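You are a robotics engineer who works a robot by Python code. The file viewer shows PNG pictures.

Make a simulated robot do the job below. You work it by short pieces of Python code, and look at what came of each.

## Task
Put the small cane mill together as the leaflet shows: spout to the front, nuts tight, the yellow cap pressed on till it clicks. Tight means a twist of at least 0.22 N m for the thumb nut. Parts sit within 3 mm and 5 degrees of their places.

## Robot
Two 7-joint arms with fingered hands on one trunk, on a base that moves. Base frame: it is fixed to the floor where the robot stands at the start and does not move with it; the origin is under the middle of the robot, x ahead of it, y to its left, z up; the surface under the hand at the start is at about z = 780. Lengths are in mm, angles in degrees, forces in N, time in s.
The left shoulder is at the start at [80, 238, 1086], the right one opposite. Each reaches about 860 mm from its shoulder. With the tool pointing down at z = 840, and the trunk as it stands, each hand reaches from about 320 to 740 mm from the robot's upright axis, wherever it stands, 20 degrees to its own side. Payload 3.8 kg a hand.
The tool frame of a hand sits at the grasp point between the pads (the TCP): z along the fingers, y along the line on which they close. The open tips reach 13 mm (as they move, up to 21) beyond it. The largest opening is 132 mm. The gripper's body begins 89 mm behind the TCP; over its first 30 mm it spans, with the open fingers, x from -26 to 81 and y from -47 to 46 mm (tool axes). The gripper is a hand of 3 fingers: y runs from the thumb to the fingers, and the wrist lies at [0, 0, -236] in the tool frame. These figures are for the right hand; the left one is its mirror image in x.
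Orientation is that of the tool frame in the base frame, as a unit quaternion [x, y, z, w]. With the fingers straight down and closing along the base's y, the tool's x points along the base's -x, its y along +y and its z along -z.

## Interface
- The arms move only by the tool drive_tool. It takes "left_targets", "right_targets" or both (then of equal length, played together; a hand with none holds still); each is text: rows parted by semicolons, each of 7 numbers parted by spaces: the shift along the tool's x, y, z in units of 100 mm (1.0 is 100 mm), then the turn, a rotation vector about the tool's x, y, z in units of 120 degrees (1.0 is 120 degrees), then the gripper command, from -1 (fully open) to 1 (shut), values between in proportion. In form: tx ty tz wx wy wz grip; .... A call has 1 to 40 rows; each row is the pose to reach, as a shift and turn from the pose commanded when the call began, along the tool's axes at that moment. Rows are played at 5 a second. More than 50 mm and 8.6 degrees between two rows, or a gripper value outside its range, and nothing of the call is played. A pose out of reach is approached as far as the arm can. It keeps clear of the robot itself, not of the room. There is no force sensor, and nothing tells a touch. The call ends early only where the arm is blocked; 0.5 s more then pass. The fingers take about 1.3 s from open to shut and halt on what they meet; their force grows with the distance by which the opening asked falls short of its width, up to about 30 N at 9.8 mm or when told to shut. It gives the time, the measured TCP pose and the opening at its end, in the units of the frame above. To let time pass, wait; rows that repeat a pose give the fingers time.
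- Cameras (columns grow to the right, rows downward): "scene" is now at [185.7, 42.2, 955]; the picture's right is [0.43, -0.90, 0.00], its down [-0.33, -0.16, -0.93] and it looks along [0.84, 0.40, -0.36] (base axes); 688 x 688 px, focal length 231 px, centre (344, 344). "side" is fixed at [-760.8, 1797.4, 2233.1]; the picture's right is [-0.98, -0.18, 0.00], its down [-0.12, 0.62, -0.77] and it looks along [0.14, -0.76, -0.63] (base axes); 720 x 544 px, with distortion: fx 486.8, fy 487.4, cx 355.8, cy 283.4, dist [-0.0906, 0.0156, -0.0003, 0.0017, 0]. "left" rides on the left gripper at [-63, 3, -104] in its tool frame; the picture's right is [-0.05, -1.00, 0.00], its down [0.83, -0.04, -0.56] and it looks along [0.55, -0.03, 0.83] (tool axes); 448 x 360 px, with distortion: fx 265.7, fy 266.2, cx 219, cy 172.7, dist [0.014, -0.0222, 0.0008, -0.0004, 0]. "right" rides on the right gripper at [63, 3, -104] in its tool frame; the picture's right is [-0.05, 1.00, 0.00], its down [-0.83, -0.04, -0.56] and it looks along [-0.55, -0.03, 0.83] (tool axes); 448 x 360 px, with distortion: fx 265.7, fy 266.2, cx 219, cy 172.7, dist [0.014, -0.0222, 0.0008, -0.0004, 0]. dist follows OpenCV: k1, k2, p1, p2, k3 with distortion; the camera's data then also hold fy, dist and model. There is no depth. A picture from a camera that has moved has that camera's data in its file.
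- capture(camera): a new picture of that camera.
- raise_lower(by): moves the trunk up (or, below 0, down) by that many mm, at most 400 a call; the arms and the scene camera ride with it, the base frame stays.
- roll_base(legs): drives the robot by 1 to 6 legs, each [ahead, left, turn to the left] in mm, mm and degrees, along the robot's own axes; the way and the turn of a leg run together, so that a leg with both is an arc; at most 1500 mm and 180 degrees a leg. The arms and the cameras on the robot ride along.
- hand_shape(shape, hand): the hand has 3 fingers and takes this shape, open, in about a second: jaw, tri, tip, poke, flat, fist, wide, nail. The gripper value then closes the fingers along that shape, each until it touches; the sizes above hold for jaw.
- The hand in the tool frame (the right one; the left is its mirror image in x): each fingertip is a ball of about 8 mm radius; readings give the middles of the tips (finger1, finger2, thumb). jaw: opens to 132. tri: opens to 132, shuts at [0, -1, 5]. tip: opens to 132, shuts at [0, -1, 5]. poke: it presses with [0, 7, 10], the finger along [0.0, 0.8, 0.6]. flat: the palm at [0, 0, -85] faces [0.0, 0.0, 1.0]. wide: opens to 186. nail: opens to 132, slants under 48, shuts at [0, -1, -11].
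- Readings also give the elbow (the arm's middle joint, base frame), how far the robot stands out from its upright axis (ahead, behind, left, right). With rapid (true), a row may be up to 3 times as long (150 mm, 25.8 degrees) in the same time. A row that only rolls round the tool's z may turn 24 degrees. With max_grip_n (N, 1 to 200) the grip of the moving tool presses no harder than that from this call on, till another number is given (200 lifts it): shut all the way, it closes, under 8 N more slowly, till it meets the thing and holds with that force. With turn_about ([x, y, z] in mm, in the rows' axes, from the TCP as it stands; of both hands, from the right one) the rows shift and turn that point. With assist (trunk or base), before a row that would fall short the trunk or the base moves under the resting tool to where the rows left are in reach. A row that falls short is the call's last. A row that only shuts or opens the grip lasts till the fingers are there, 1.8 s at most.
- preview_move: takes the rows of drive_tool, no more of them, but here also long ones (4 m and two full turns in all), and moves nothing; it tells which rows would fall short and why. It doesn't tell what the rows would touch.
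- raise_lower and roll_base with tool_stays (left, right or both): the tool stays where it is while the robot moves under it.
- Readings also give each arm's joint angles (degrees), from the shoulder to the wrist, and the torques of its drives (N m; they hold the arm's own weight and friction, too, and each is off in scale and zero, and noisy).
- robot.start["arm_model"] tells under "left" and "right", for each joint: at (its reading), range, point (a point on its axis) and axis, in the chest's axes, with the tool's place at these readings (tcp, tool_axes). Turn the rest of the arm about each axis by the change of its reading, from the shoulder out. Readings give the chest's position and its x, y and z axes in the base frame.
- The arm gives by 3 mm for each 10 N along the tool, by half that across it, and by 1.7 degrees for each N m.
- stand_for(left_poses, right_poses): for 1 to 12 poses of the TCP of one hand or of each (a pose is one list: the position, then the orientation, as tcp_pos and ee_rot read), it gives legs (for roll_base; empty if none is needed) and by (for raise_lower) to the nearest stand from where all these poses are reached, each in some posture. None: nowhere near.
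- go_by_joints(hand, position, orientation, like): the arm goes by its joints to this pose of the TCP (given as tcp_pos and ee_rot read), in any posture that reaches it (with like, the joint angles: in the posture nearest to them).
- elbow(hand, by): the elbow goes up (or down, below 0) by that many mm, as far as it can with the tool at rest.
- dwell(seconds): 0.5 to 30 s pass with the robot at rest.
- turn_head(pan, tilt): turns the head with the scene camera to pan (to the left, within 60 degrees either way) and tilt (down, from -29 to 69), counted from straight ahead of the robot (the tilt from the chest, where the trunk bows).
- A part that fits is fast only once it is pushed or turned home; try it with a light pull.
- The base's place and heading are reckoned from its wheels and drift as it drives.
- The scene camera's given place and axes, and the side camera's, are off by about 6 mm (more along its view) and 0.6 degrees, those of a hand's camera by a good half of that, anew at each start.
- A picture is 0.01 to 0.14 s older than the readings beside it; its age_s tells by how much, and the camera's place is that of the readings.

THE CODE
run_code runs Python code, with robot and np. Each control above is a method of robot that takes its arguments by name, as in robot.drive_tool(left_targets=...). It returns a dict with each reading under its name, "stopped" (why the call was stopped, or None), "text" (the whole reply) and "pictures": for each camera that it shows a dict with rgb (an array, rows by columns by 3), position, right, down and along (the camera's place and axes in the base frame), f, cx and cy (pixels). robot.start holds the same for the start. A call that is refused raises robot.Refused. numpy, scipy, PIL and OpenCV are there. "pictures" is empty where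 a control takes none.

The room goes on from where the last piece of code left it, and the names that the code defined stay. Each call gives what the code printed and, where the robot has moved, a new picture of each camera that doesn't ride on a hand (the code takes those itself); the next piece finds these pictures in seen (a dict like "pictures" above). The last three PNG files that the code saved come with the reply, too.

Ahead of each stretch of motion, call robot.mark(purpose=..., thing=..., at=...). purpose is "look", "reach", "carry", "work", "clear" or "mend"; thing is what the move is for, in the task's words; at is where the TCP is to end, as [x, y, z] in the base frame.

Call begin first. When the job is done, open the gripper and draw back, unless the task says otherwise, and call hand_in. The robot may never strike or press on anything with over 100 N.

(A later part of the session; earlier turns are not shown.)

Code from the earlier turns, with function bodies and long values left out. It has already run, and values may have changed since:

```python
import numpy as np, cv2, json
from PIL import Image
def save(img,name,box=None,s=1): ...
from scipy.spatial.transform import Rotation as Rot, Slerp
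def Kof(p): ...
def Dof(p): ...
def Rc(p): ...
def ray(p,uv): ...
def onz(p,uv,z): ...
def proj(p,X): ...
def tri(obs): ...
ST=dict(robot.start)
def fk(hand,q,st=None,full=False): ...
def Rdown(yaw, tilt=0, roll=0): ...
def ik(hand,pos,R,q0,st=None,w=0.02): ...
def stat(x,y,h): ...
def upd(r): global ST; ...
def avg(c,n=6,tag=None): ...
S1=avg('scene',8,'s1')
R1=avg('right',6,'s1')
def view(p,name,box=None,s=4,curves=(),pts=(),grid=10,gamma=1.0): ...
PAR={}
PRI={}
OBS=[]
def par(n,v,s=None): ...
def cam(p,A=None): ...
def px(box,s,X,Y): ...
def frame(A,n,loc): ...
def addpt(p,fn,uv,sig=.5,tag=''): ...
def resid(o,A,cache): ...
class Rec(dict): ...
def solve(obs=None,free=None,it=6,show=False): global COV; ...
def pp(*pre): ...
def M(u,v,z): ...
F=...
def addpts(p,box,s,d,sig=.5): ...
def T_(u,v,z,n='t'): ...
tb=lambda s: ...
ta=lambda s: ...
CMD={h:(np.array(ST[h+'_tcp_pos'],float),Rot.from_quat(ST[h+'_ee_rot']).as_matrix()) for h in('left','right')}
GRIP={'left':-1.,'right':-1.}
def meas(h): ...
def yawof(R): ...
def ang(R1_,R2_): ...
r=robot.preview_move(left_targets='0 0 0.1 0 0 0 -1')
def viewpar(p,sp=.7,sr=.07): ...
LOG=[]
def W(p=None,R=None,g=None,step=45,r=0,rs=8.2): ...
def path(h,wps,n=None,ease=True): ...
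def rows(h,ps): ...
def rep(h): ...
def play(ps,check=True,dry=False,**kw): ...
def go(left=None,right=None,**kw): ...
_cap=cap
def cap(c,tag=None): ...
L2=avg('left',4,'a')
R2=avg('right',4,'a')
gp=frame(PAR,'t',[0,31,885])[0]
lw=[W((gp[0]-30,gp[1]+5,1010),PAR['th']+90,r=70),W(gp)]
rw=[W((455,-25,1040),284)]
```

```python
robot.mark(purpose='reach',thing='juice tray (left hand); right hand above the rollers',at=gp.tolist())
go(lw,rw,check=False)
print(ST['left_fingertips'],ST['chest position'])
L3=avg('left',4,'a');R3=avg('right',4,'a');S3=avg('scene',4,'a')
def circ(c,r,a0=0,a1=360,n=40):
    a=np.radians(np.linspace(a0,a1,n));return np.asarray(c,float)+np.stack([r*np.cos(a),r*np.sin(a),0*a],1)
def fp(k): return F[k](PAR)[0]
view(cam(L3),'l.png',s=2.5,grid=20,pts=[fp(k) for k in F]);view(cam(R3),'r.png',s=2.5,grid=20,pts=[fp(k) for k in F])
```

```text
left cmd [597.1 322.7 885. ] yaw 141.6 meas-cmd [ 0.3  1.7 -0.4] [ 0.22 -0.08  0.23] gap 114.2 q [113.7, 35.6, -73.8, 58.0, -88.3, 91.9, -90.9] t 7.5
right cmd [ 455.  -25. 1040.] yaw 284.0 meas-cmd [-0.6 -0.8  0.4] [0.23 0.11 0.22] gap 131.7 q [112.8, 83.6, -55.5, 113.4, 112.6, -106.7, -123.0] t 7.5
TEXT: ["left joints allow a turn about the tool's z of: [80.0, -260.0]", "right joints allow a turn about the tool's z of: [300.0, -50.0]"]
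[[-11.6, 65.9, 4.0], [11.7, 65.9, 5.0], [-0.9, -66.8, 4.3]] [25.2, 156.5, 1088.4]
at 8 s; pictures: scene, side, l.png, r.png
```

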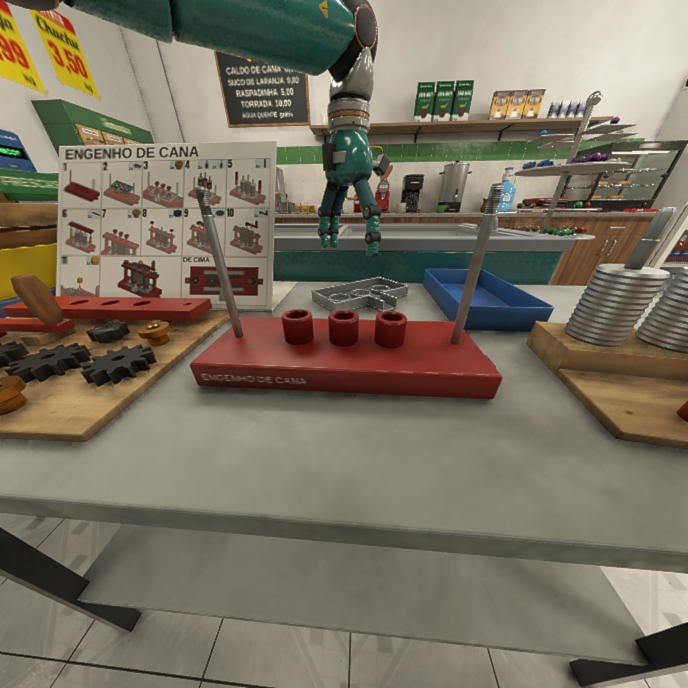

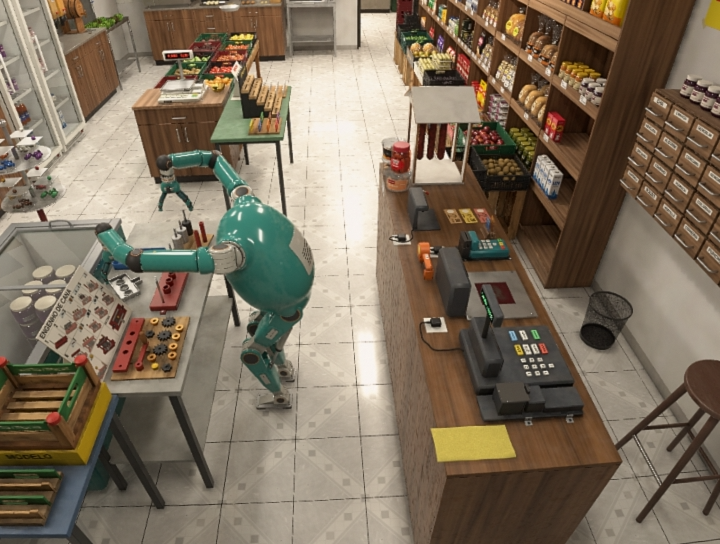

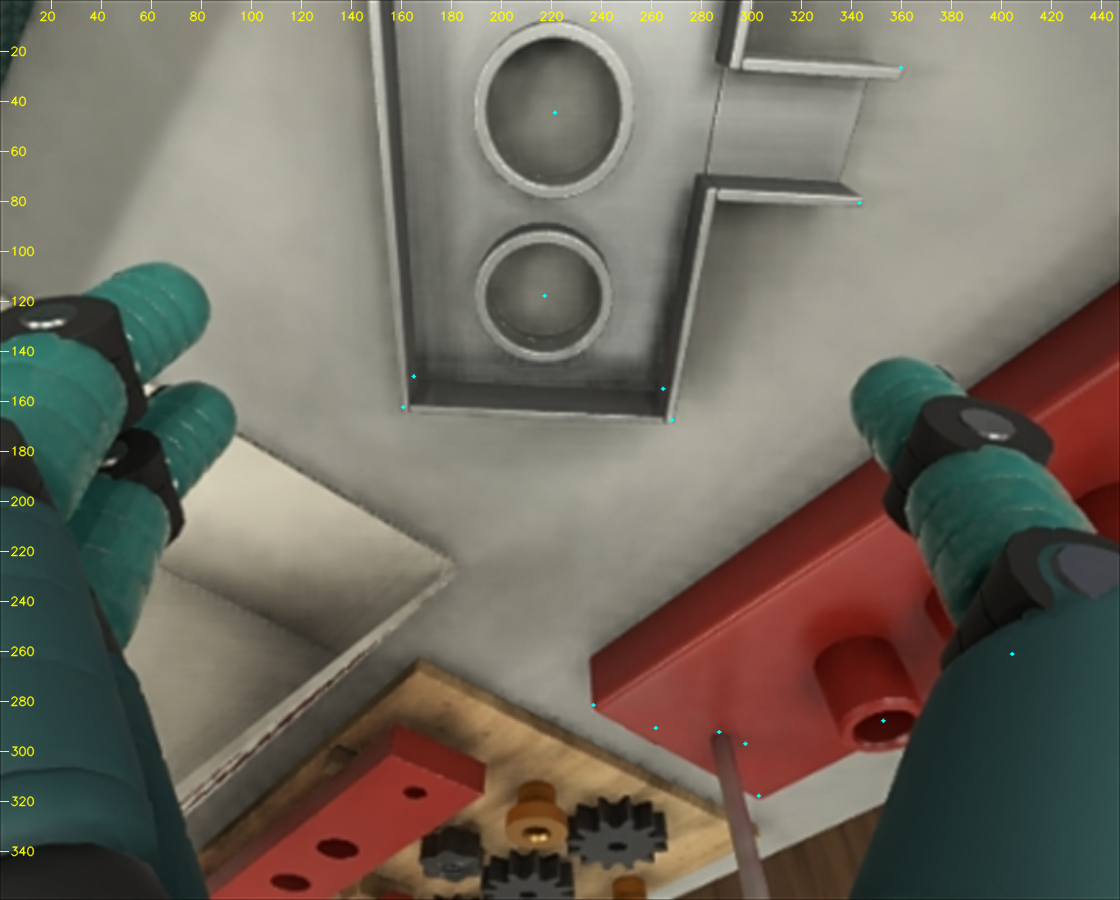

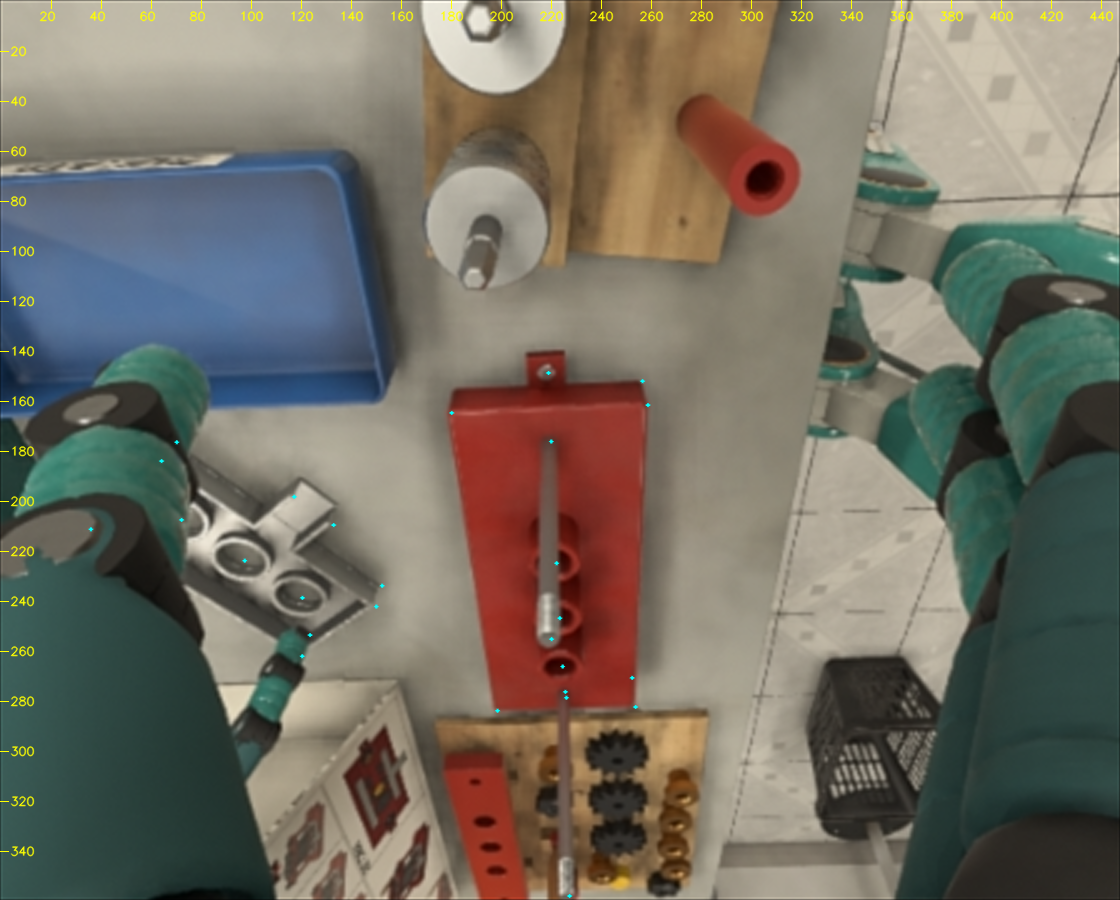

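```python
def findedge(p,uv,nr,w,pol=0,chan=None,bias=1.0):
    if 'flt' not in p: p['flt']=cv2.GaussianBlur(p['rgb'].astype(np.float32),(0,0),.5)
    a=p['flt'];ts=np.arange(-w-.5,w+.501,.125)
    xs=uv[:,0:1]+nr[:,0:1]*ts;ys=uv[:,1:2]+nr[:,1:2]*ts
    pr=np.stack([cv2.remap(a[:,:,k],xs.astype(np.float32),ys.astype(np.float32),cv2.INTER_CUBIC,borderMode=cv2.BORDER_REPLICATE) for k in range(3)],2)
    g=pr[:,8:]-pr[:,:-8];t=ts[4:-4]
    if chan is not None: m=g@np.array(chan,float); m=m*pol if pol else np.abs(m)
    else:
        m=np.linalg.norm(g,axis=2)/1.7
        if pol: m=m*(np.sign(g.sum(2))==pol)
    k=np.argmax(m*np.exp(-.5*(t/(w*1.2*bias))**2),1);out=np.zeros(len(uv));st=np.zeros(len(uv))
    for i,j in enumerate(k):
        while 0<j<len(t)-1 and max(m[i,j-1],m[i,j+1])>m[i,j]: j+=1 if m[i,j+1]>m[i,j-1] else -1
        if 0<j<len(t)-1:
            lo,hi=max(0,j-4),min(len(t),j+5);ww=np.clip(m[i,lo:hi]-.8*m[i,j],0,None);out[i]=(ww*t[lo:hi]).sum()/max(ww.sum(),1e-9);st[i]=m[i,j]
    ok=(uv[:,0]>2)&(uv[:,0]<a.shape[1]-3)&(uv[:,1]>2)&(uv[:,1]<a.shape[0]-3)
    return uv+nr*out[:,None],st*ok
def edgeobs(p,fn,w=2,pol=0,chan=None,sig=.25,tag='',thr=4,mask=None,closed=True):
    # pol=+1: brighter outward (away from the centroid of the curve) / to the left for lines
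    viewpar(p);c=cam(p);uv=proj(c,fn(PAR,c['position']));tg=np.gradient(uv,axis=0);nr=np.stack([tg[:,1],-tg[:,0]],1);nr/=np.linalg.norm(nr,axis=1)[:,None]+1e-9
    if closed and ((uv-uv.mean(0))*nr).sum()<0: nr=-nr
    e,st=findedge(p,uv,nr,w,pol,chan);ok=st>thr
    if mask is not None: ok&=mask(uv)
    if ok.sum()<2: return []
    return [dict(p=p,fn=lambda A,o=None:fn(A,o)[ok],uv=e[ok],n=nr[ok],sig=sig*np.sqrt(max(1,ok.sum()/6)),tag=tag,redo=dict(p=p,fn=fn,w=w,pol=pol,chan=chan,sig=sig,tag=tag,thr=thr,mask=mask,closed=closed))]
def redo(obs,w=None):
    for i,o in enumerate(obs):
        if 'redo' in o:
            k=dict(o['redo']); 
            if w: k['w']=w
            n=edgeobs(**k)
            if n: obs[i]=n[0]
def CI(cf,r,a0=0,a1=352,n=45,dz=0): return lambda A,o=None: circ(cf(A)[0]+[0,0,dz],A[r] if isinstance(r,str) else r,a0,a1,n)
def LI(f0,f1,t0=.08,t1=.92,n=20): return lambda A,o=None: f0(A)+(f1(A)-f0(A))*np.linspace(t0,t1,n)[:,None]
def SIL(cf,r,z0,z1,side,n=14):
    def fn(A,o):
        c=cf(A)[0];rr=A[r] if isinstance(r,str) else r;d=c[:2]-o[:2];D=np.linalg.norm(d);d=d/D;t=np.array([-d[1],d[0]]);s=rr/D
        q=c[:2]+rr*(-s*d+side*np.sqrt(1-s*s)*t);zz=np.linspace(z0,z1,n);return np.stack([q[0]+0*zz,q[1]+0*zz,zz],1)
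    return fn
def showobs(p,name,box=None,s=4,obs=None,curves=(),**k):
    c=cam(p);os_=[o for o in (OBS if obs is None else obs) if o['p'] is p]
    b=view(c,None,box,s,curves=[o['fn'](PAR,c['position']) for o in os_ if o['n'] is not None]+list(curves),**k)
    x0,y0=(box or (0,0))[:2]
    for o in os_:
        for u,v in o['uv']: cv2.circle(b,(int(((u-x0+.5)*s-.5)*16),int(((v-y0+.5)*s-.5)*16)),20,(255,0,255),-1,cv2.LINE_AA,4)
    if name: Image.fromarray(b).save(name)
    return b
addpts(L3,(0,0),2.5,dict(tBL=(402,410),tFL=(674,424),BL=(594,708),FL=(759,798),sL=(885,725),thM=(554,110),thL=(543,296)),.7)
addpts(R3,(0,0),2.5,dict(BR=(448,410),FR=(647,401),BL=(496,710),FL=(635,706),pR=(548,638),cR=(546,372),sL=(560,666),thM=(241,556),thL=(300,595),tFL=(374,603)),.6)
solve()
par('tri',17.5);par('tro',20);par('mso',16);par('msi',11.5);par('mpr',5)
E=[]
for k in('thM','thL'): E+=edgeobs(L3,CI(F[k],'tri'),2.5,1,tag='ring in')+edgeobs(L3,CI(F[k],'tro'),2.5,-1,tag='ring out')
for k in('sL','sM','sR'):
    for p in (R1,R2): E+=edgeobs(p,CI(F[k],'msi'),2,1,chan=[1,0,0],tag='sock in')
    for p in (S1,S3):
        for sd in(-1,1): E+=edgeobs(p,SIL(F[k],'mso',815,830,sd),2,closed=False,tag='sock sil')
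for k in('pL','pR'):
    for p in (S1,S3):
        for sd in(-1,1): E+=edgeobs(p,SIL(F[k],'mpr',815,925,sd,30),1.5,closed=False,tag='post sil')
solve(OBS+E);redo(E,1.3);OBS+=E;solve();pp('m');pp('t');pp('left','right','scene')
showobs(L3,'a.png',(140,0,320,180),5);showobs(S3,'b.png',(190,170,510,400),3.5)
```

```text
median abs px 0.27
median abs px 0.18
median abs px 0.18
mx=394.95(0.75)  my=267.51(0.75)  mh=13.65(0.13)  mzt=780.90(1.20)  mzb=809.06(1.21)  mzs=839.20(1.19)  mzp=956.32(1.19)  md=52.18(0.17)  mp=125.45(0.40)  ma=149.14(0.49)  mb=58.13(0.25)  mzc=789.71(1.35)  mc=162.32(0.58)  mso=16.70(0.06)  msi=11.63(0.07)  mpr=4.81(0.04)
tx=622.22(0.92)  ty=303.76(0.87)  th=51.61(0.16)  tzr=801.50(1.26)  tzg=792.38(1.25)  ta=89.78(0.38)  tb=44.93(0.31)  tsw=16.47(0.60)  tsl=84.94(0.69)  tri=18.10(0.08)  tro=21.24(0.09)
left0=1.45(1.12)  left1=0.40(1.19)  left2=3.14(1.25)  left3=-0.15(0.13)  left4=0.08(0.16)  left5=0.04(0.14)  right0=-0.96(0.86)  right1=2.77(0.95)  right2=3.60(1.41)  right3=-0.34(0.09)  right4=-0.24(0.10)  right5=0.24(0.12)  scene0=-0.25(1.07)  scene1=1.08(1.24)  scene2=-2.13(1.25)  scene3=-0.46(0.09)  scene4=-0.07(0.13)  scene5=0.25(0.08)
at 8 s; pictures: a.png, b.png
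```

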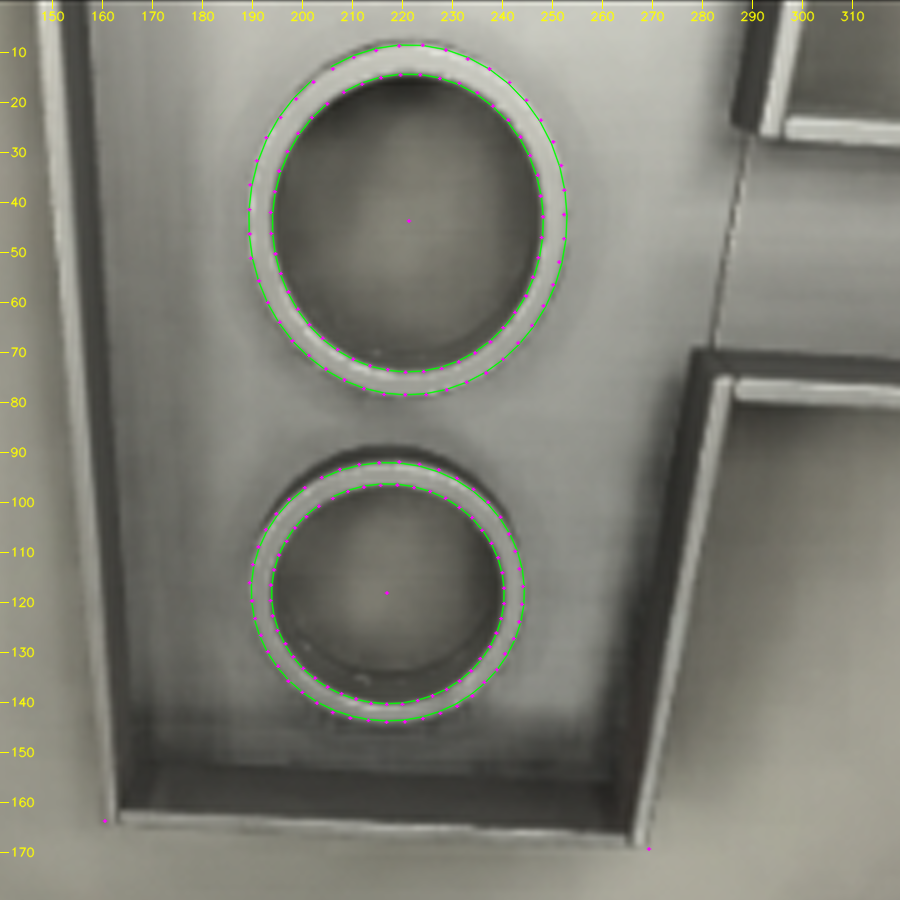

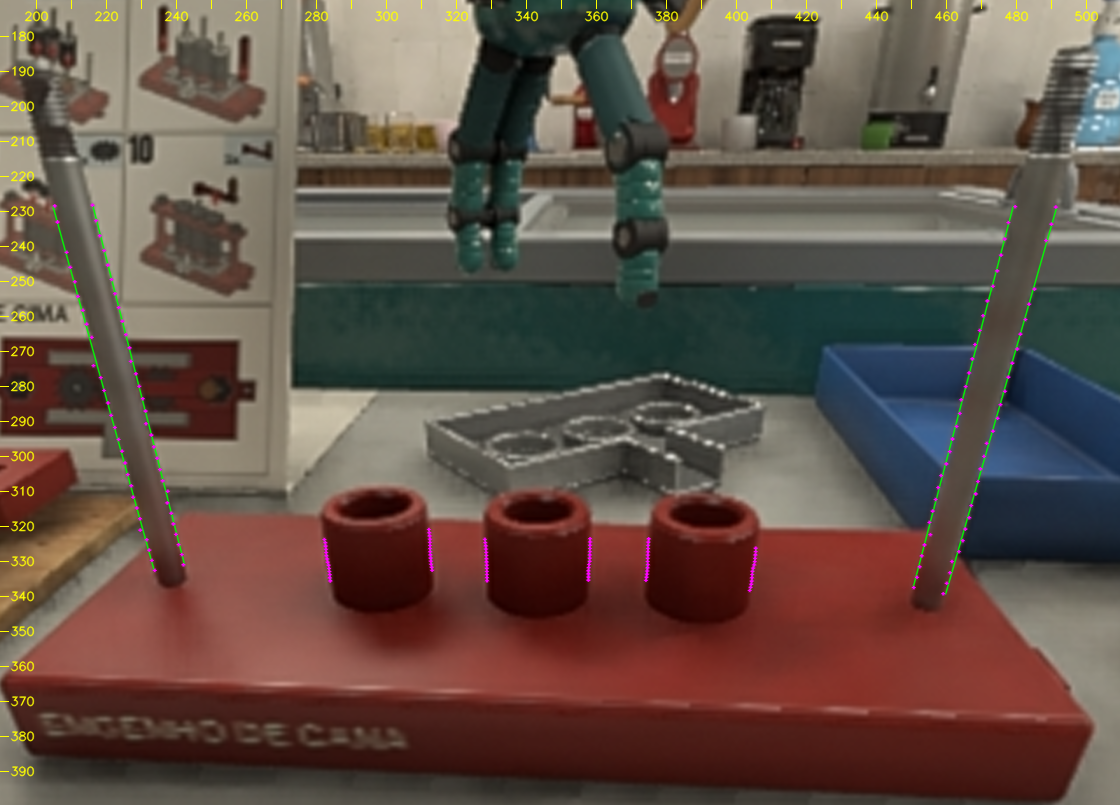

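```python
gp=frame(PAR,'t',[0,31,797])[0]
robot.mark(purpose='reach',thing='juice tray',at=gp.tolist())
ps=path('left',[W((gp[0],gp[1],815),PAR['th']+90,step=35),W(gp,step=15)]); ps.append((ps[-1][0],ps[-1][1],1.0))
play({'left':ps},max_grip_n=20)
print(ST['left_fingertips'])
L4=avg('left',4,'a');S4=avg('scene',4,'a')
view(cam(L4),'l.png',s=2.5,grid=20,pts=[fp(k) for k in F if k[0]=='t'],curves=[circ(fp(k),PAR['tri']) for k in('thM','thL')])
view(cam(S4),'b.png',(280,190,440,330),5)
```

```text
left cmd [597.9 323.  797. ] yaw 141.6 meas-cmd [ 0.5 -0.4 -1.3] [ 0.22 -0.08  0.21] gap 80.9 q [106.7, 32.3, -76.3, 55.7, -92.0, 84.1, -91.7] t 11.4
TEXT: ["left joints allow a turn about the tool's z of: [80.0, -260.0]"]
[[-12.0, 48.0, 4.9], [12.8, 47.7, 5.0], [-0.4, -53.8, 3.7]]
at 11 s; pictures: scene, side, l.png, b.png
```

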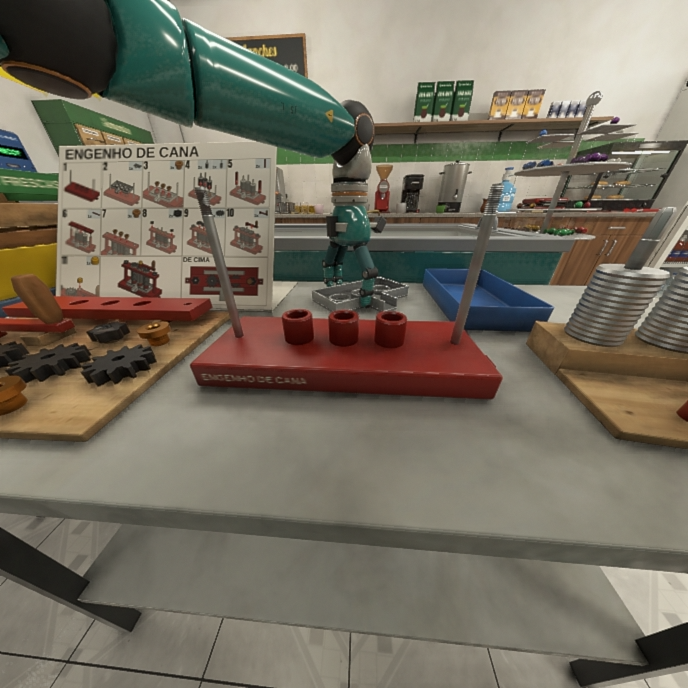

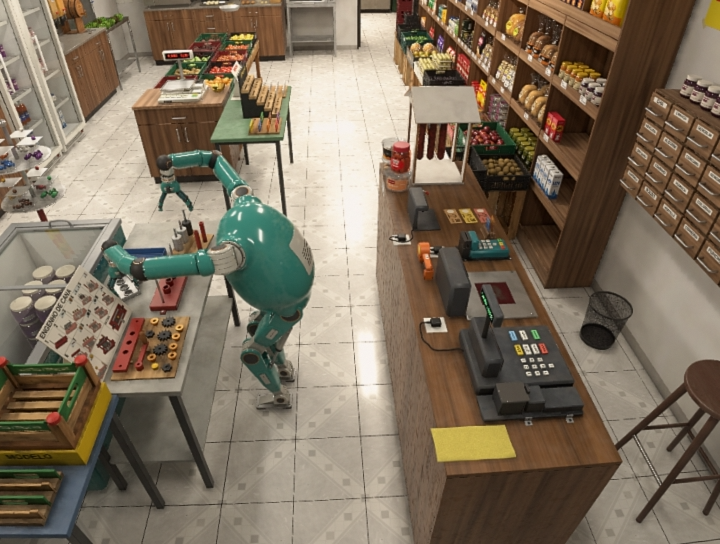

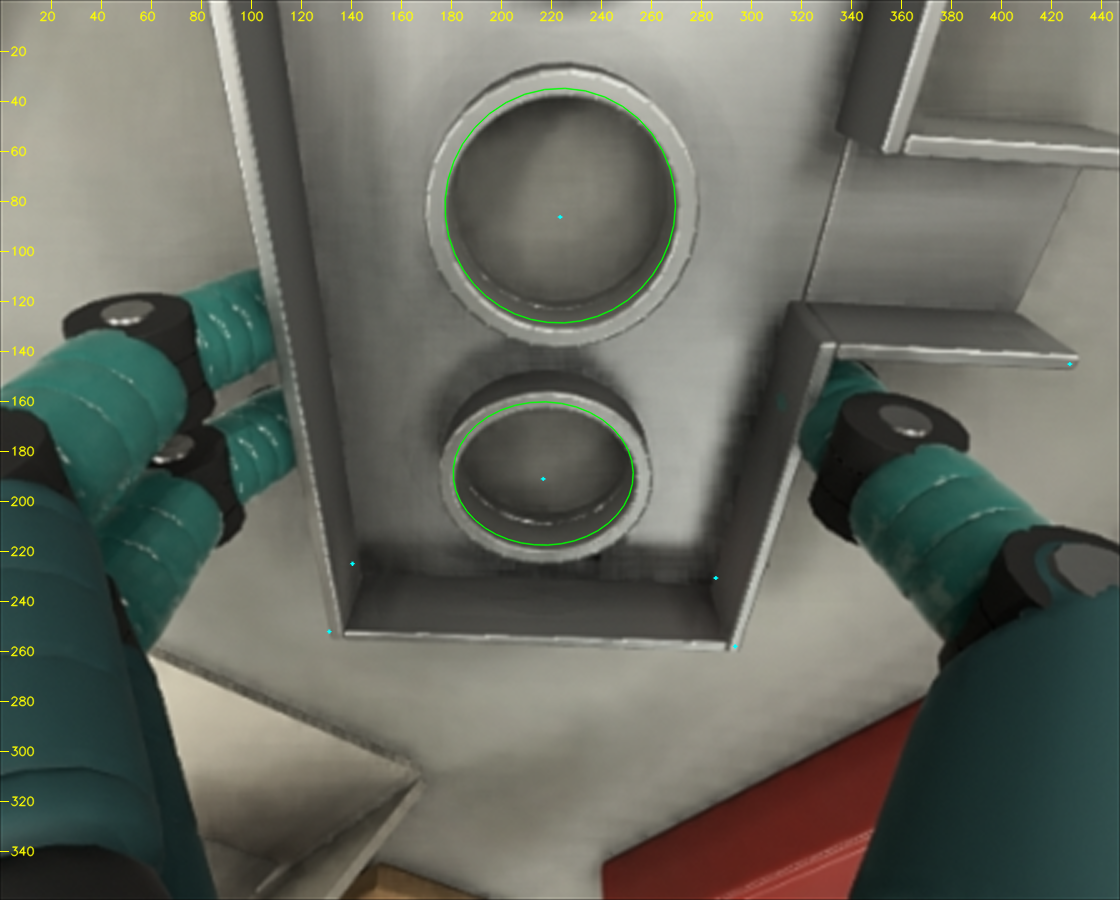

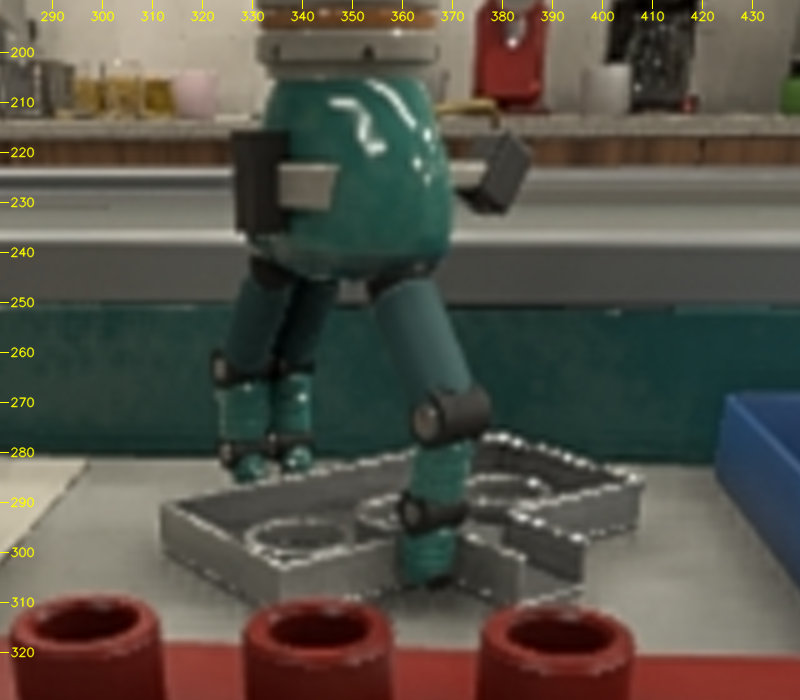

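```python
def mill(u,v,z): return frame(PAR,'m',[u,v,z])[0]
tgt=mill(0.3,30.5,867)
robot.mark(purpose='carry',thing='juice tray',at=mill(0,31,826).tolist())
go([W(gp+[0,0,75],step=25,r=35),W(mill(110,31,880),PAR['mh']+90,r=50,step=40),W(tgt,step=30)])
print(ST['left_fingertips'])
L5=avg('left',4,'a');S5=avg('scene',4,'a');R5=avg('right',4,'a')
view(cam(L5),'l.png',s=2.5,grid=20,curves=[circ(fp(k),PAR[r]) for k in('sM','sL') for r in('msi','mso')])
view(cam(S5),'b.png',(190,170,510,400),3.5)
```

```text
left cmd [388.  297.2 867. ] yaw 103.6 meas-cmd [-1.6 -0.9 -0.7] [ 0.2  -0.3   0.25] gap 80.9 q [107.9, 54.5, -72.5, 118.5, -87.9, 88.9, -87.9] t 14.4
TEXT: ["left joints allow a turn about the tool's z of: [80.0, -260.0]"]
[[-12.0, 48.0, 4.9], [12.8, 47.7, 5.0], [-0.4, -53.8, 3.7]]
at 14 s; pictures: scene, side, l.png, b.png
```

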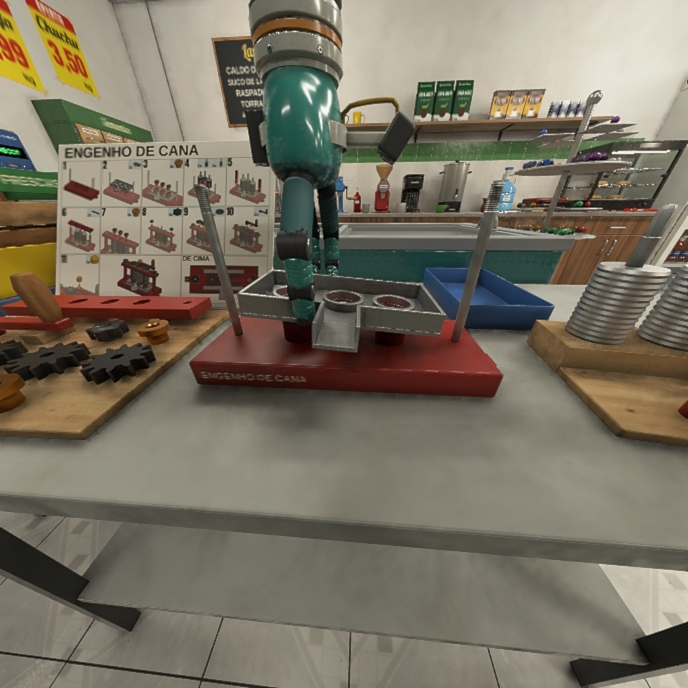

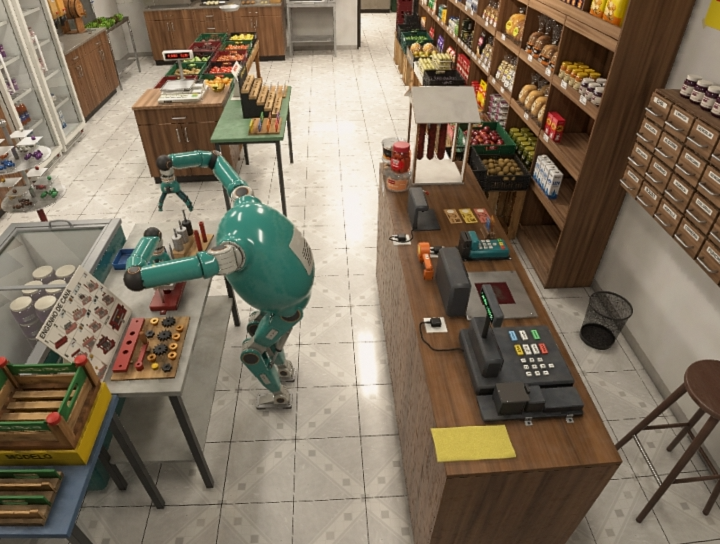

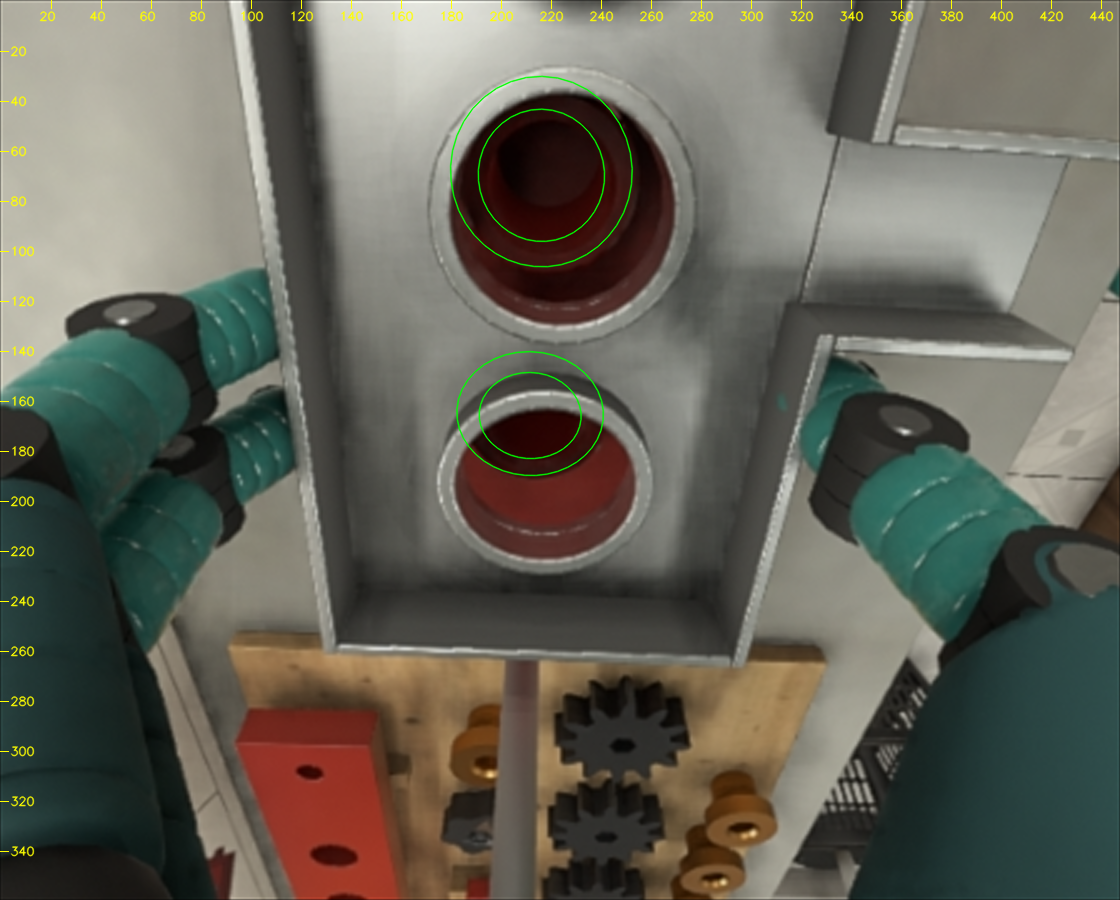

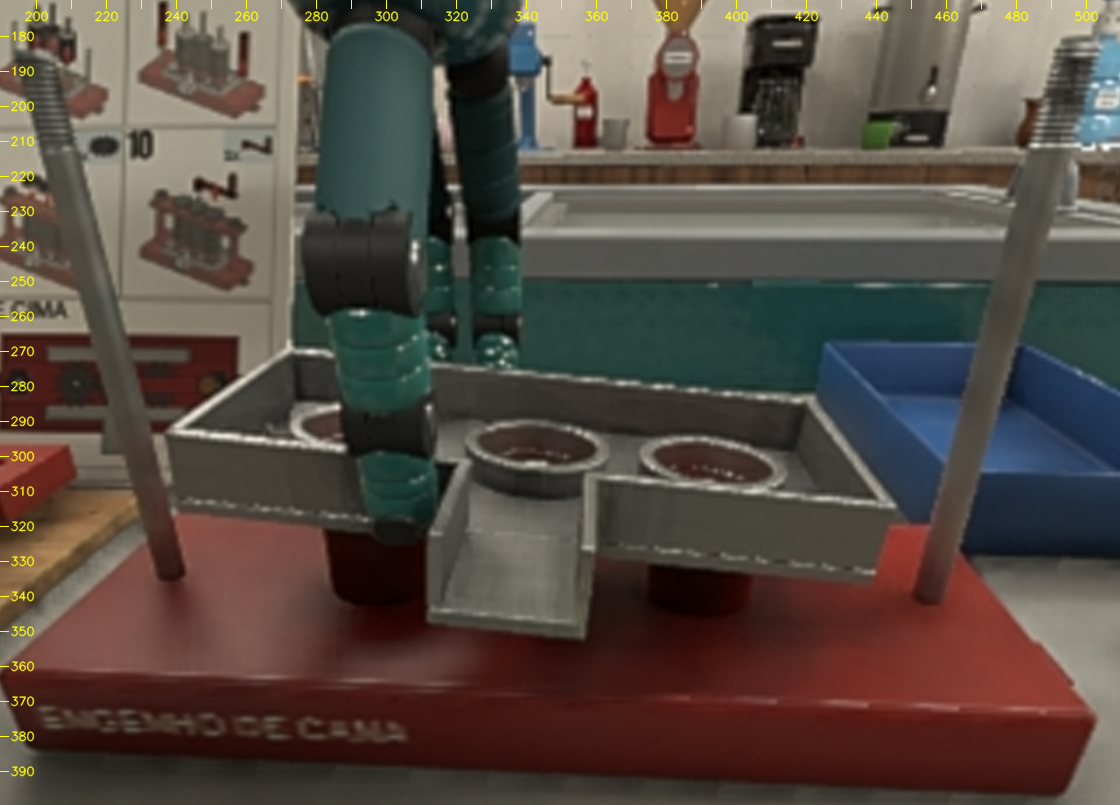

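```python
def R6(A,n): return Rot.from_euler('ZYX',[A[n+'h'],A[n+'ry'],A[n+'rx']],degrees=True).as_matrix()
def P6(A,n): return np.array([A[n+'x'],A[n+'y'],A[n+'z']])
def f6(A,n,loc): return np.atleast_2d(np.array(loc,float))@R6(A,n).T+P6(A,n)
def new6(n,p,h,rx=0,ry=0,sp=None,sr=None,sh=None,sz=None):
    for k,v in zip('xyz',p): par(n+k,v,sz if (k=='z' and sz) else sp)
    par(n+'h',h,sh);par(n+'rx',rx,sr);par(n+'ry',ry,sr)
def val(A,x): return A[x] if isinstance(x,str) else (x(A) if callable(x) else x)
def C6(n,c,r,a0=0,a1=352,k=45): return lambda A,o=None: f6(A,n,circ([val(A,x) for x in c],val(A,r),a0,a1,k))
def Q6(n,c): return lambda A,o=None: f6(A,n,[val(A,x) for x in c])
def tomill(X): return (np.atleast_2d(X)-[PAR['mx'],PAR['my'],0])@Rot.from_euler('z',PAR['mh'],degrees=True).as_matrix()
def milledges(p,posts=('pL','pR'),z0=815,z1=925,w=2):
    E=[]
    for k in posts:
        for sd in(-1,1): E+=edgeobs(p,SIL(F[k],'mpr',z0,z1,sd,30),w,closed=False,tag='post sil')
    return E
zr=lambda A:A['tzr']-A['mzt']; zg=lambda A:A['tzg']-A['mzt']
new6('T5',mill(0,0,848),PAR['mh'],4)
G=dict(FL=Q6('T5',(tb(-1),ta(1),zr)),FR=Q6('T5',(tb(-1),ta(-1),zr)),BL=Q6('T5',(tb(1),ta(1),zr)),BR=Q6('T5',(tb(1),ta(-1),zr)),hM=Q6('T5',(0,0,zg)),hR=Q6('T5',(0,lambda A:-A['md'],zg)),
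  sL=Q6('T5',(lambda A:-A['tsl'],'tsw',0)),sR=Q6('T5',(lambda A:-A['tsl'],lambda A:-A['tsw'],0)),FRb=Q6('T5',(tb(-1),ta(-1),0)))
n0=len(OBS)
for k,xy in dict(FL=(165,433),FR=(896,508),BL=(287,348),BR=(813,397),hM=(537,448),hR=(715,464),sL=(427,628),sR=(587,640),FRb=(878,578)).items(): addpt(S5,G[k],px((190,170),3.5,*xy),.5,k)
for k,xy in dict(BL=(326,652),FL=(746,667)).items(): addpt(L5,G[k],px((0,0),2.5,*xy),.8,k)
addpts(S5,(190,170),3.5,dict(FR=(1096,716),FRb=(1063,796),pLb=(170,573),pRb=(929,598),pL=(34,55),pR=(1081,43)))
addpt(L5,Q6('T5',(0,0,zg)),px((0,0),2.5,562,215),2);addpt(L5,Q6('T5',(0,'md',zg)),px((0,0),2.5,545,484),2)
solve()
E=milledges(S5)
for v in(0,'md'): E+=edgeobs(L5,C6('T5',(0,v,zg),'tri'),3,1,tag='ring in')
solve(OBS+E);redo(E,1.3);OBS+=E;solve();pp('T5');print(tomill(P6(PAR,'T5')),PAR['T5h']-PAR['mh'])
c5=cam(L5)
showobs(L5,'a.png',(160,15,290,235),4.5,gamma=.55,curves=[circ(fp(k),PAR[r]) for k in('sM','sL') for r in('msi','mso')])
```

```text
median abs px 0.18
median abs px 0.18
median abs px 0.18
T5x=391.95(0.77)  T5y=267.41(0.71)  T5z=848.04(1.22)  T5h=13.77(0.16)  T5rx=4.63(0.15)  T5ry=-0.51(0.26)
[[ -3.49   0.31 848.04]] 0.24466715775206715
at 14 s; pictures: a.png
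```

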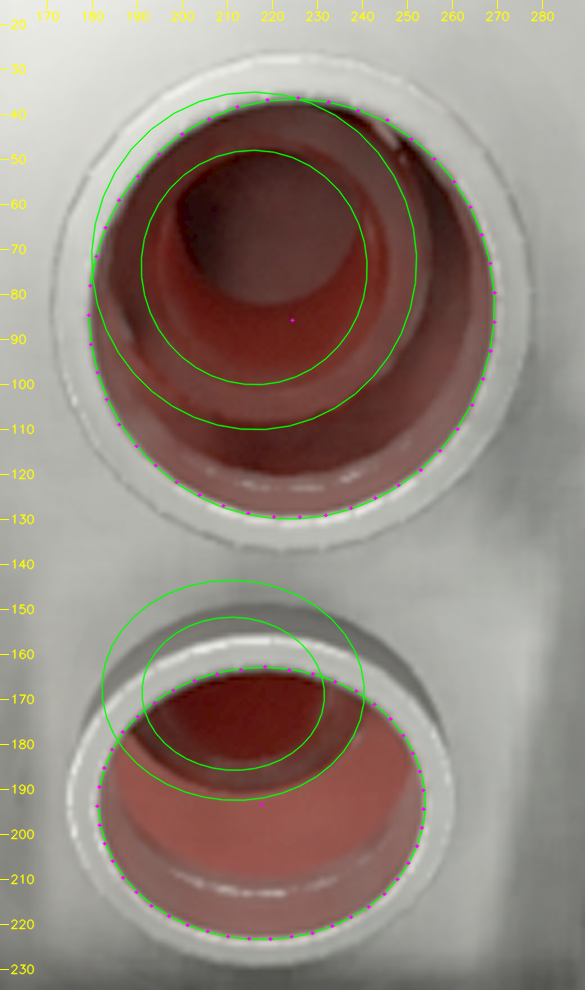

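```python
addpt(L5,F['sM'],px((160,15),4.5,272,258),.7)
solve()
E=edgeobs(L5,CI(F['sM'],'msi',n=60),2,1,chan=[-.2,1,1],thr=1.5,tag='sock in')+edgeobs(L5,CI(F['sL'],'mso',60,150,20),3,1,tag='sock out',closed=False)[:0]
for sd in(-1,1): E+=edgeobs(L5,SIL(F['pL'],'mpr',872,900,sd,20),4,closed=False,tag='post sil')
solve(OBS+E);redo(E,1.3);OBS+=E;solve();pp('T5');pp('m');pp('left','v%d_'%L5['id']);print(tomill(P6(PAR,'T5')),PAR['T5h']-PAR['mh'])
a=showobs(L5,None,(160,15,290,235),4,gamma=.55,curves=[circ(fp(k),PAR[r]) for k in('sM','sL') for r in('msi','mso')])
b=showobs(L5,None,(160,140,290,360),4)
save(np.hstack([a,b]),'a.png')
```

```text
median abs px 0.18
median abs px 0.19
median abs px 0.19
T5x=392.95(0.62)  T5y=267.94(0.61)  T5z=847.22(1.20)  T5h=13.84(0.15)  T5rx=4.45(0.16)  T5ry=-0.62(0.27)
mx=395.07(0.61)  my=268.12(0.61)  mh=13.53(0.11)  mzt=781.16(1.17)  mzb=809.28(1.18)  mzs=839.57(1.17)  mzp=956.31(1.18)  md=52.21(0.14)  mp=125.47(0.33)  ma=149.15(0.41)  mb=58.28(0.23)  mzc=789.91(1.33)  mc=162.42(0.51)  mso=16.70(0.06)  msi=11.81(0.05)  mpr=4.82(0.03)
left0=-0.00(0.81)  left1=-1.00(0.97)  left2=3.50(1.14)  left3=-0.29(0.12)  left4=0.20(0.14)  left5=0.04(0.11)  v17_0=-0.38(0.58)  v17_1=-0.79(0.55)  v17_2=0.26(0.55)  v17_3=0.02(0.07)  v17_4=0.02(0.07)  v17_5=-0.04(0.06)
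[[ -2.11   0.32 847.22]] 0.3153280683462345
at 14 s; pictures: a.png
```

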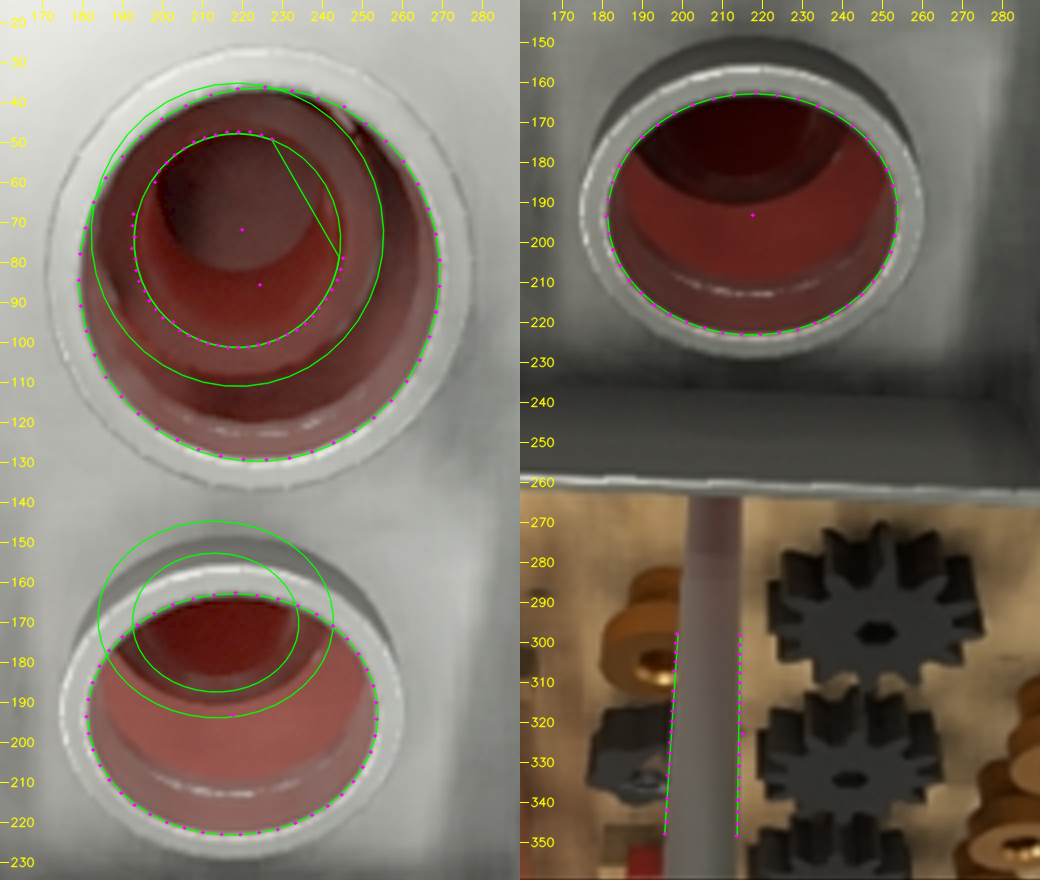

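```python
def Rz(h): return Rot.from_euler('z',h,degrees=True).as_matrix()
def grasp_rel(h,n,dp=(0,0,0)):
    p,R=CMD[h]; return R6(PAR,n).T@(p-(P6(PAR,n)+dp)), R6(PAR,n).T@R
def hand_for(rel,p,Ro): return np.array(p)+Ro@rel[0], Ro@rel[1]
rel=grasp_rel('left','T5',Rz(PAR['mh'])@[-.2,.4,0])
robot.mark(purpose='carry',thing='juice tray',at=hand_for(rel,mill(0,0,809),Rz(PAR['mh']))[0].tolist())
go([W(*hand_for(rel,mill(0,0,845),Rz(PAR['mh'])),rs=3),W(*hand_for(rel,mill(0,0,834),Rz(PAR['mh'])),step=5)])
L6=avg('left',3,'a');S6=avg('scene',3,'a')
view(cam(L6),'l.png',(100,0,340,280),3,grid=20,gamma=.7)
view(cam(S6),'b.png',(220,250,470,380),4)
```

```text
left cmd [390.5 298.5 851.4] yaw 103.3 meas-cmd [ 0.7 -0.9 -2.2] [0.27 0.11 0.01] gap 80.7 q [104.1, 56.6, -71.7, 118.7, -89.5, 84.3, -91.2] t 15.7
TEXT: ["left joints allow a turn about the tool's z of: [80.0, -260.0]"]
at 16 s; pictures: scene, side, l.png, b.png
```

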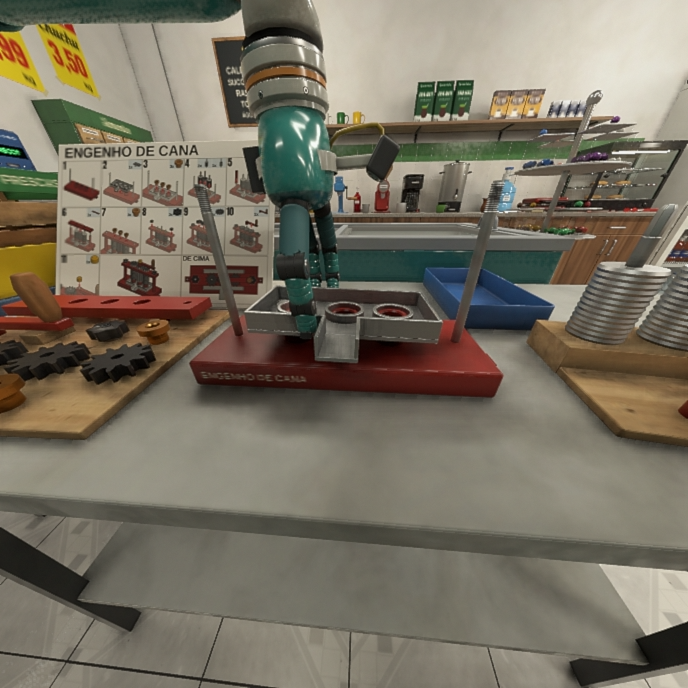

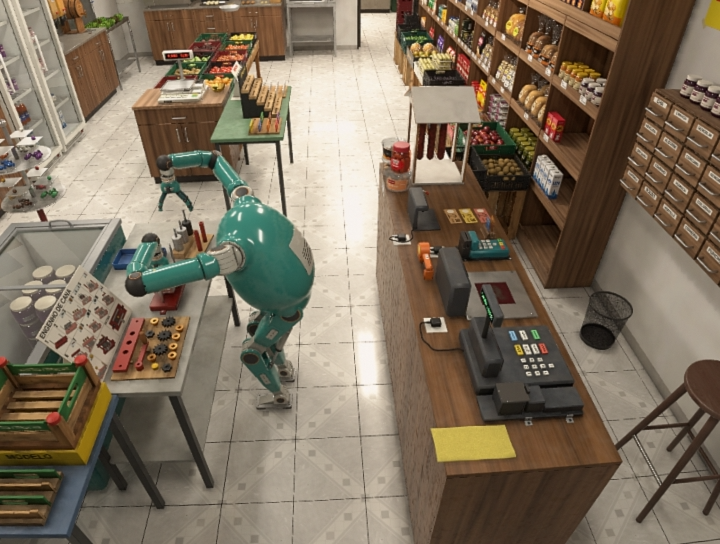

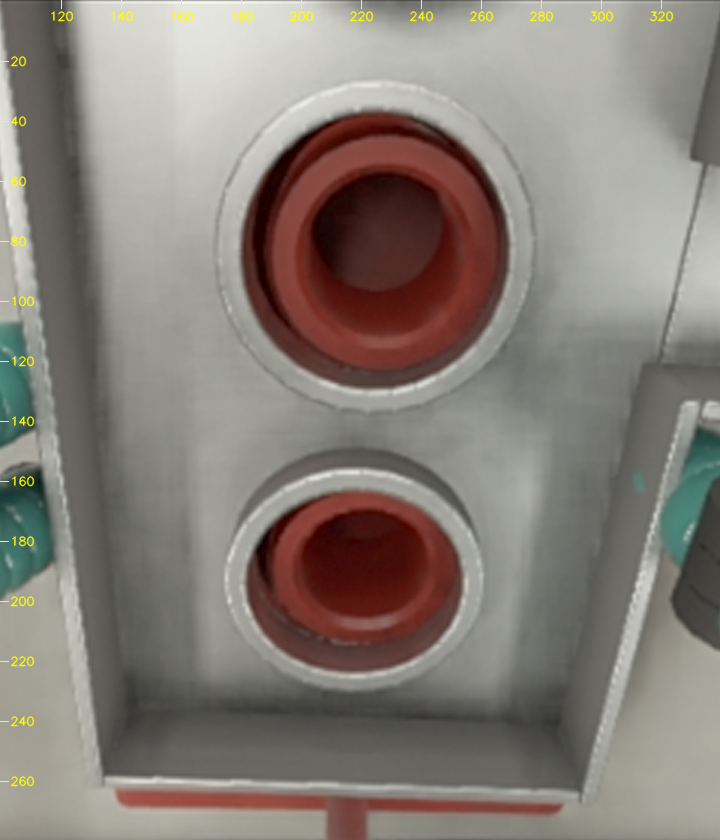

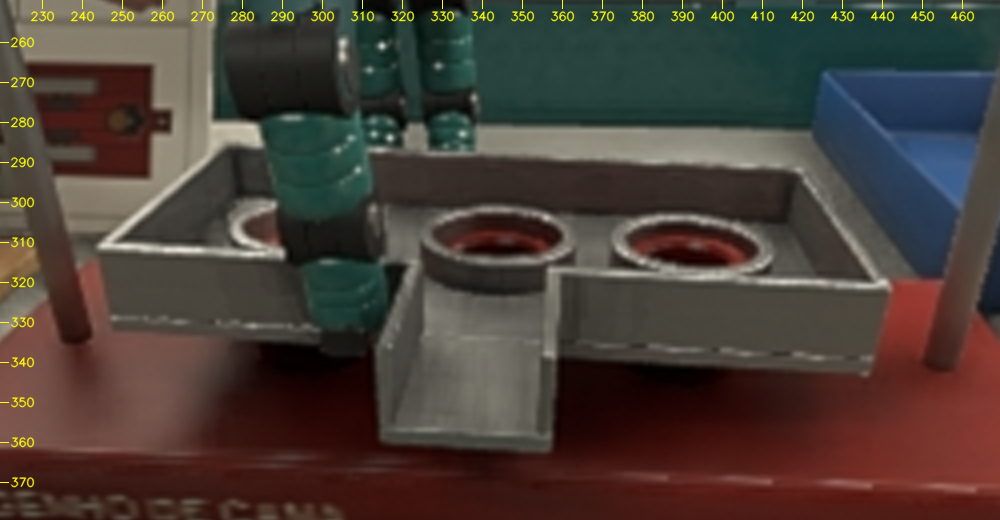

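```python
pe,Re=hand_for(rel,mill(-.8,0,809.3),Rz(PAR['mh']))
ps=path('left',[W(*hand_for(rel,mill(-.8,0,826),Rz(PAR['mh'])),step=8),W(pe,Re,step=6)],ease=False)
play({'left':ps})
L7=avg('left',3,'a');S7=avg('scene',3,'a')
view(cam(L7),'l.png',(100,0,340,280),3,grid=20,gamma=.7)
view(cam(S7),'b.png',(220,270,470,400),4)
```

```text
left cmd [389.7 298.4 826.7] yaw 103.3 meas-cmd [ 0.1 -1.3  0.7] [0.2  0.02 0.02] gap 80.7 q [101.7, 56.0, -73.1, 118.9, -92.8, 82.6, -91.0] t 16.8
TEXT: ["left joints allow a turn about the tool's z of: [80.0, -260.0]"]
at 17 s; pictures: scene, side, l.png, b.png
```

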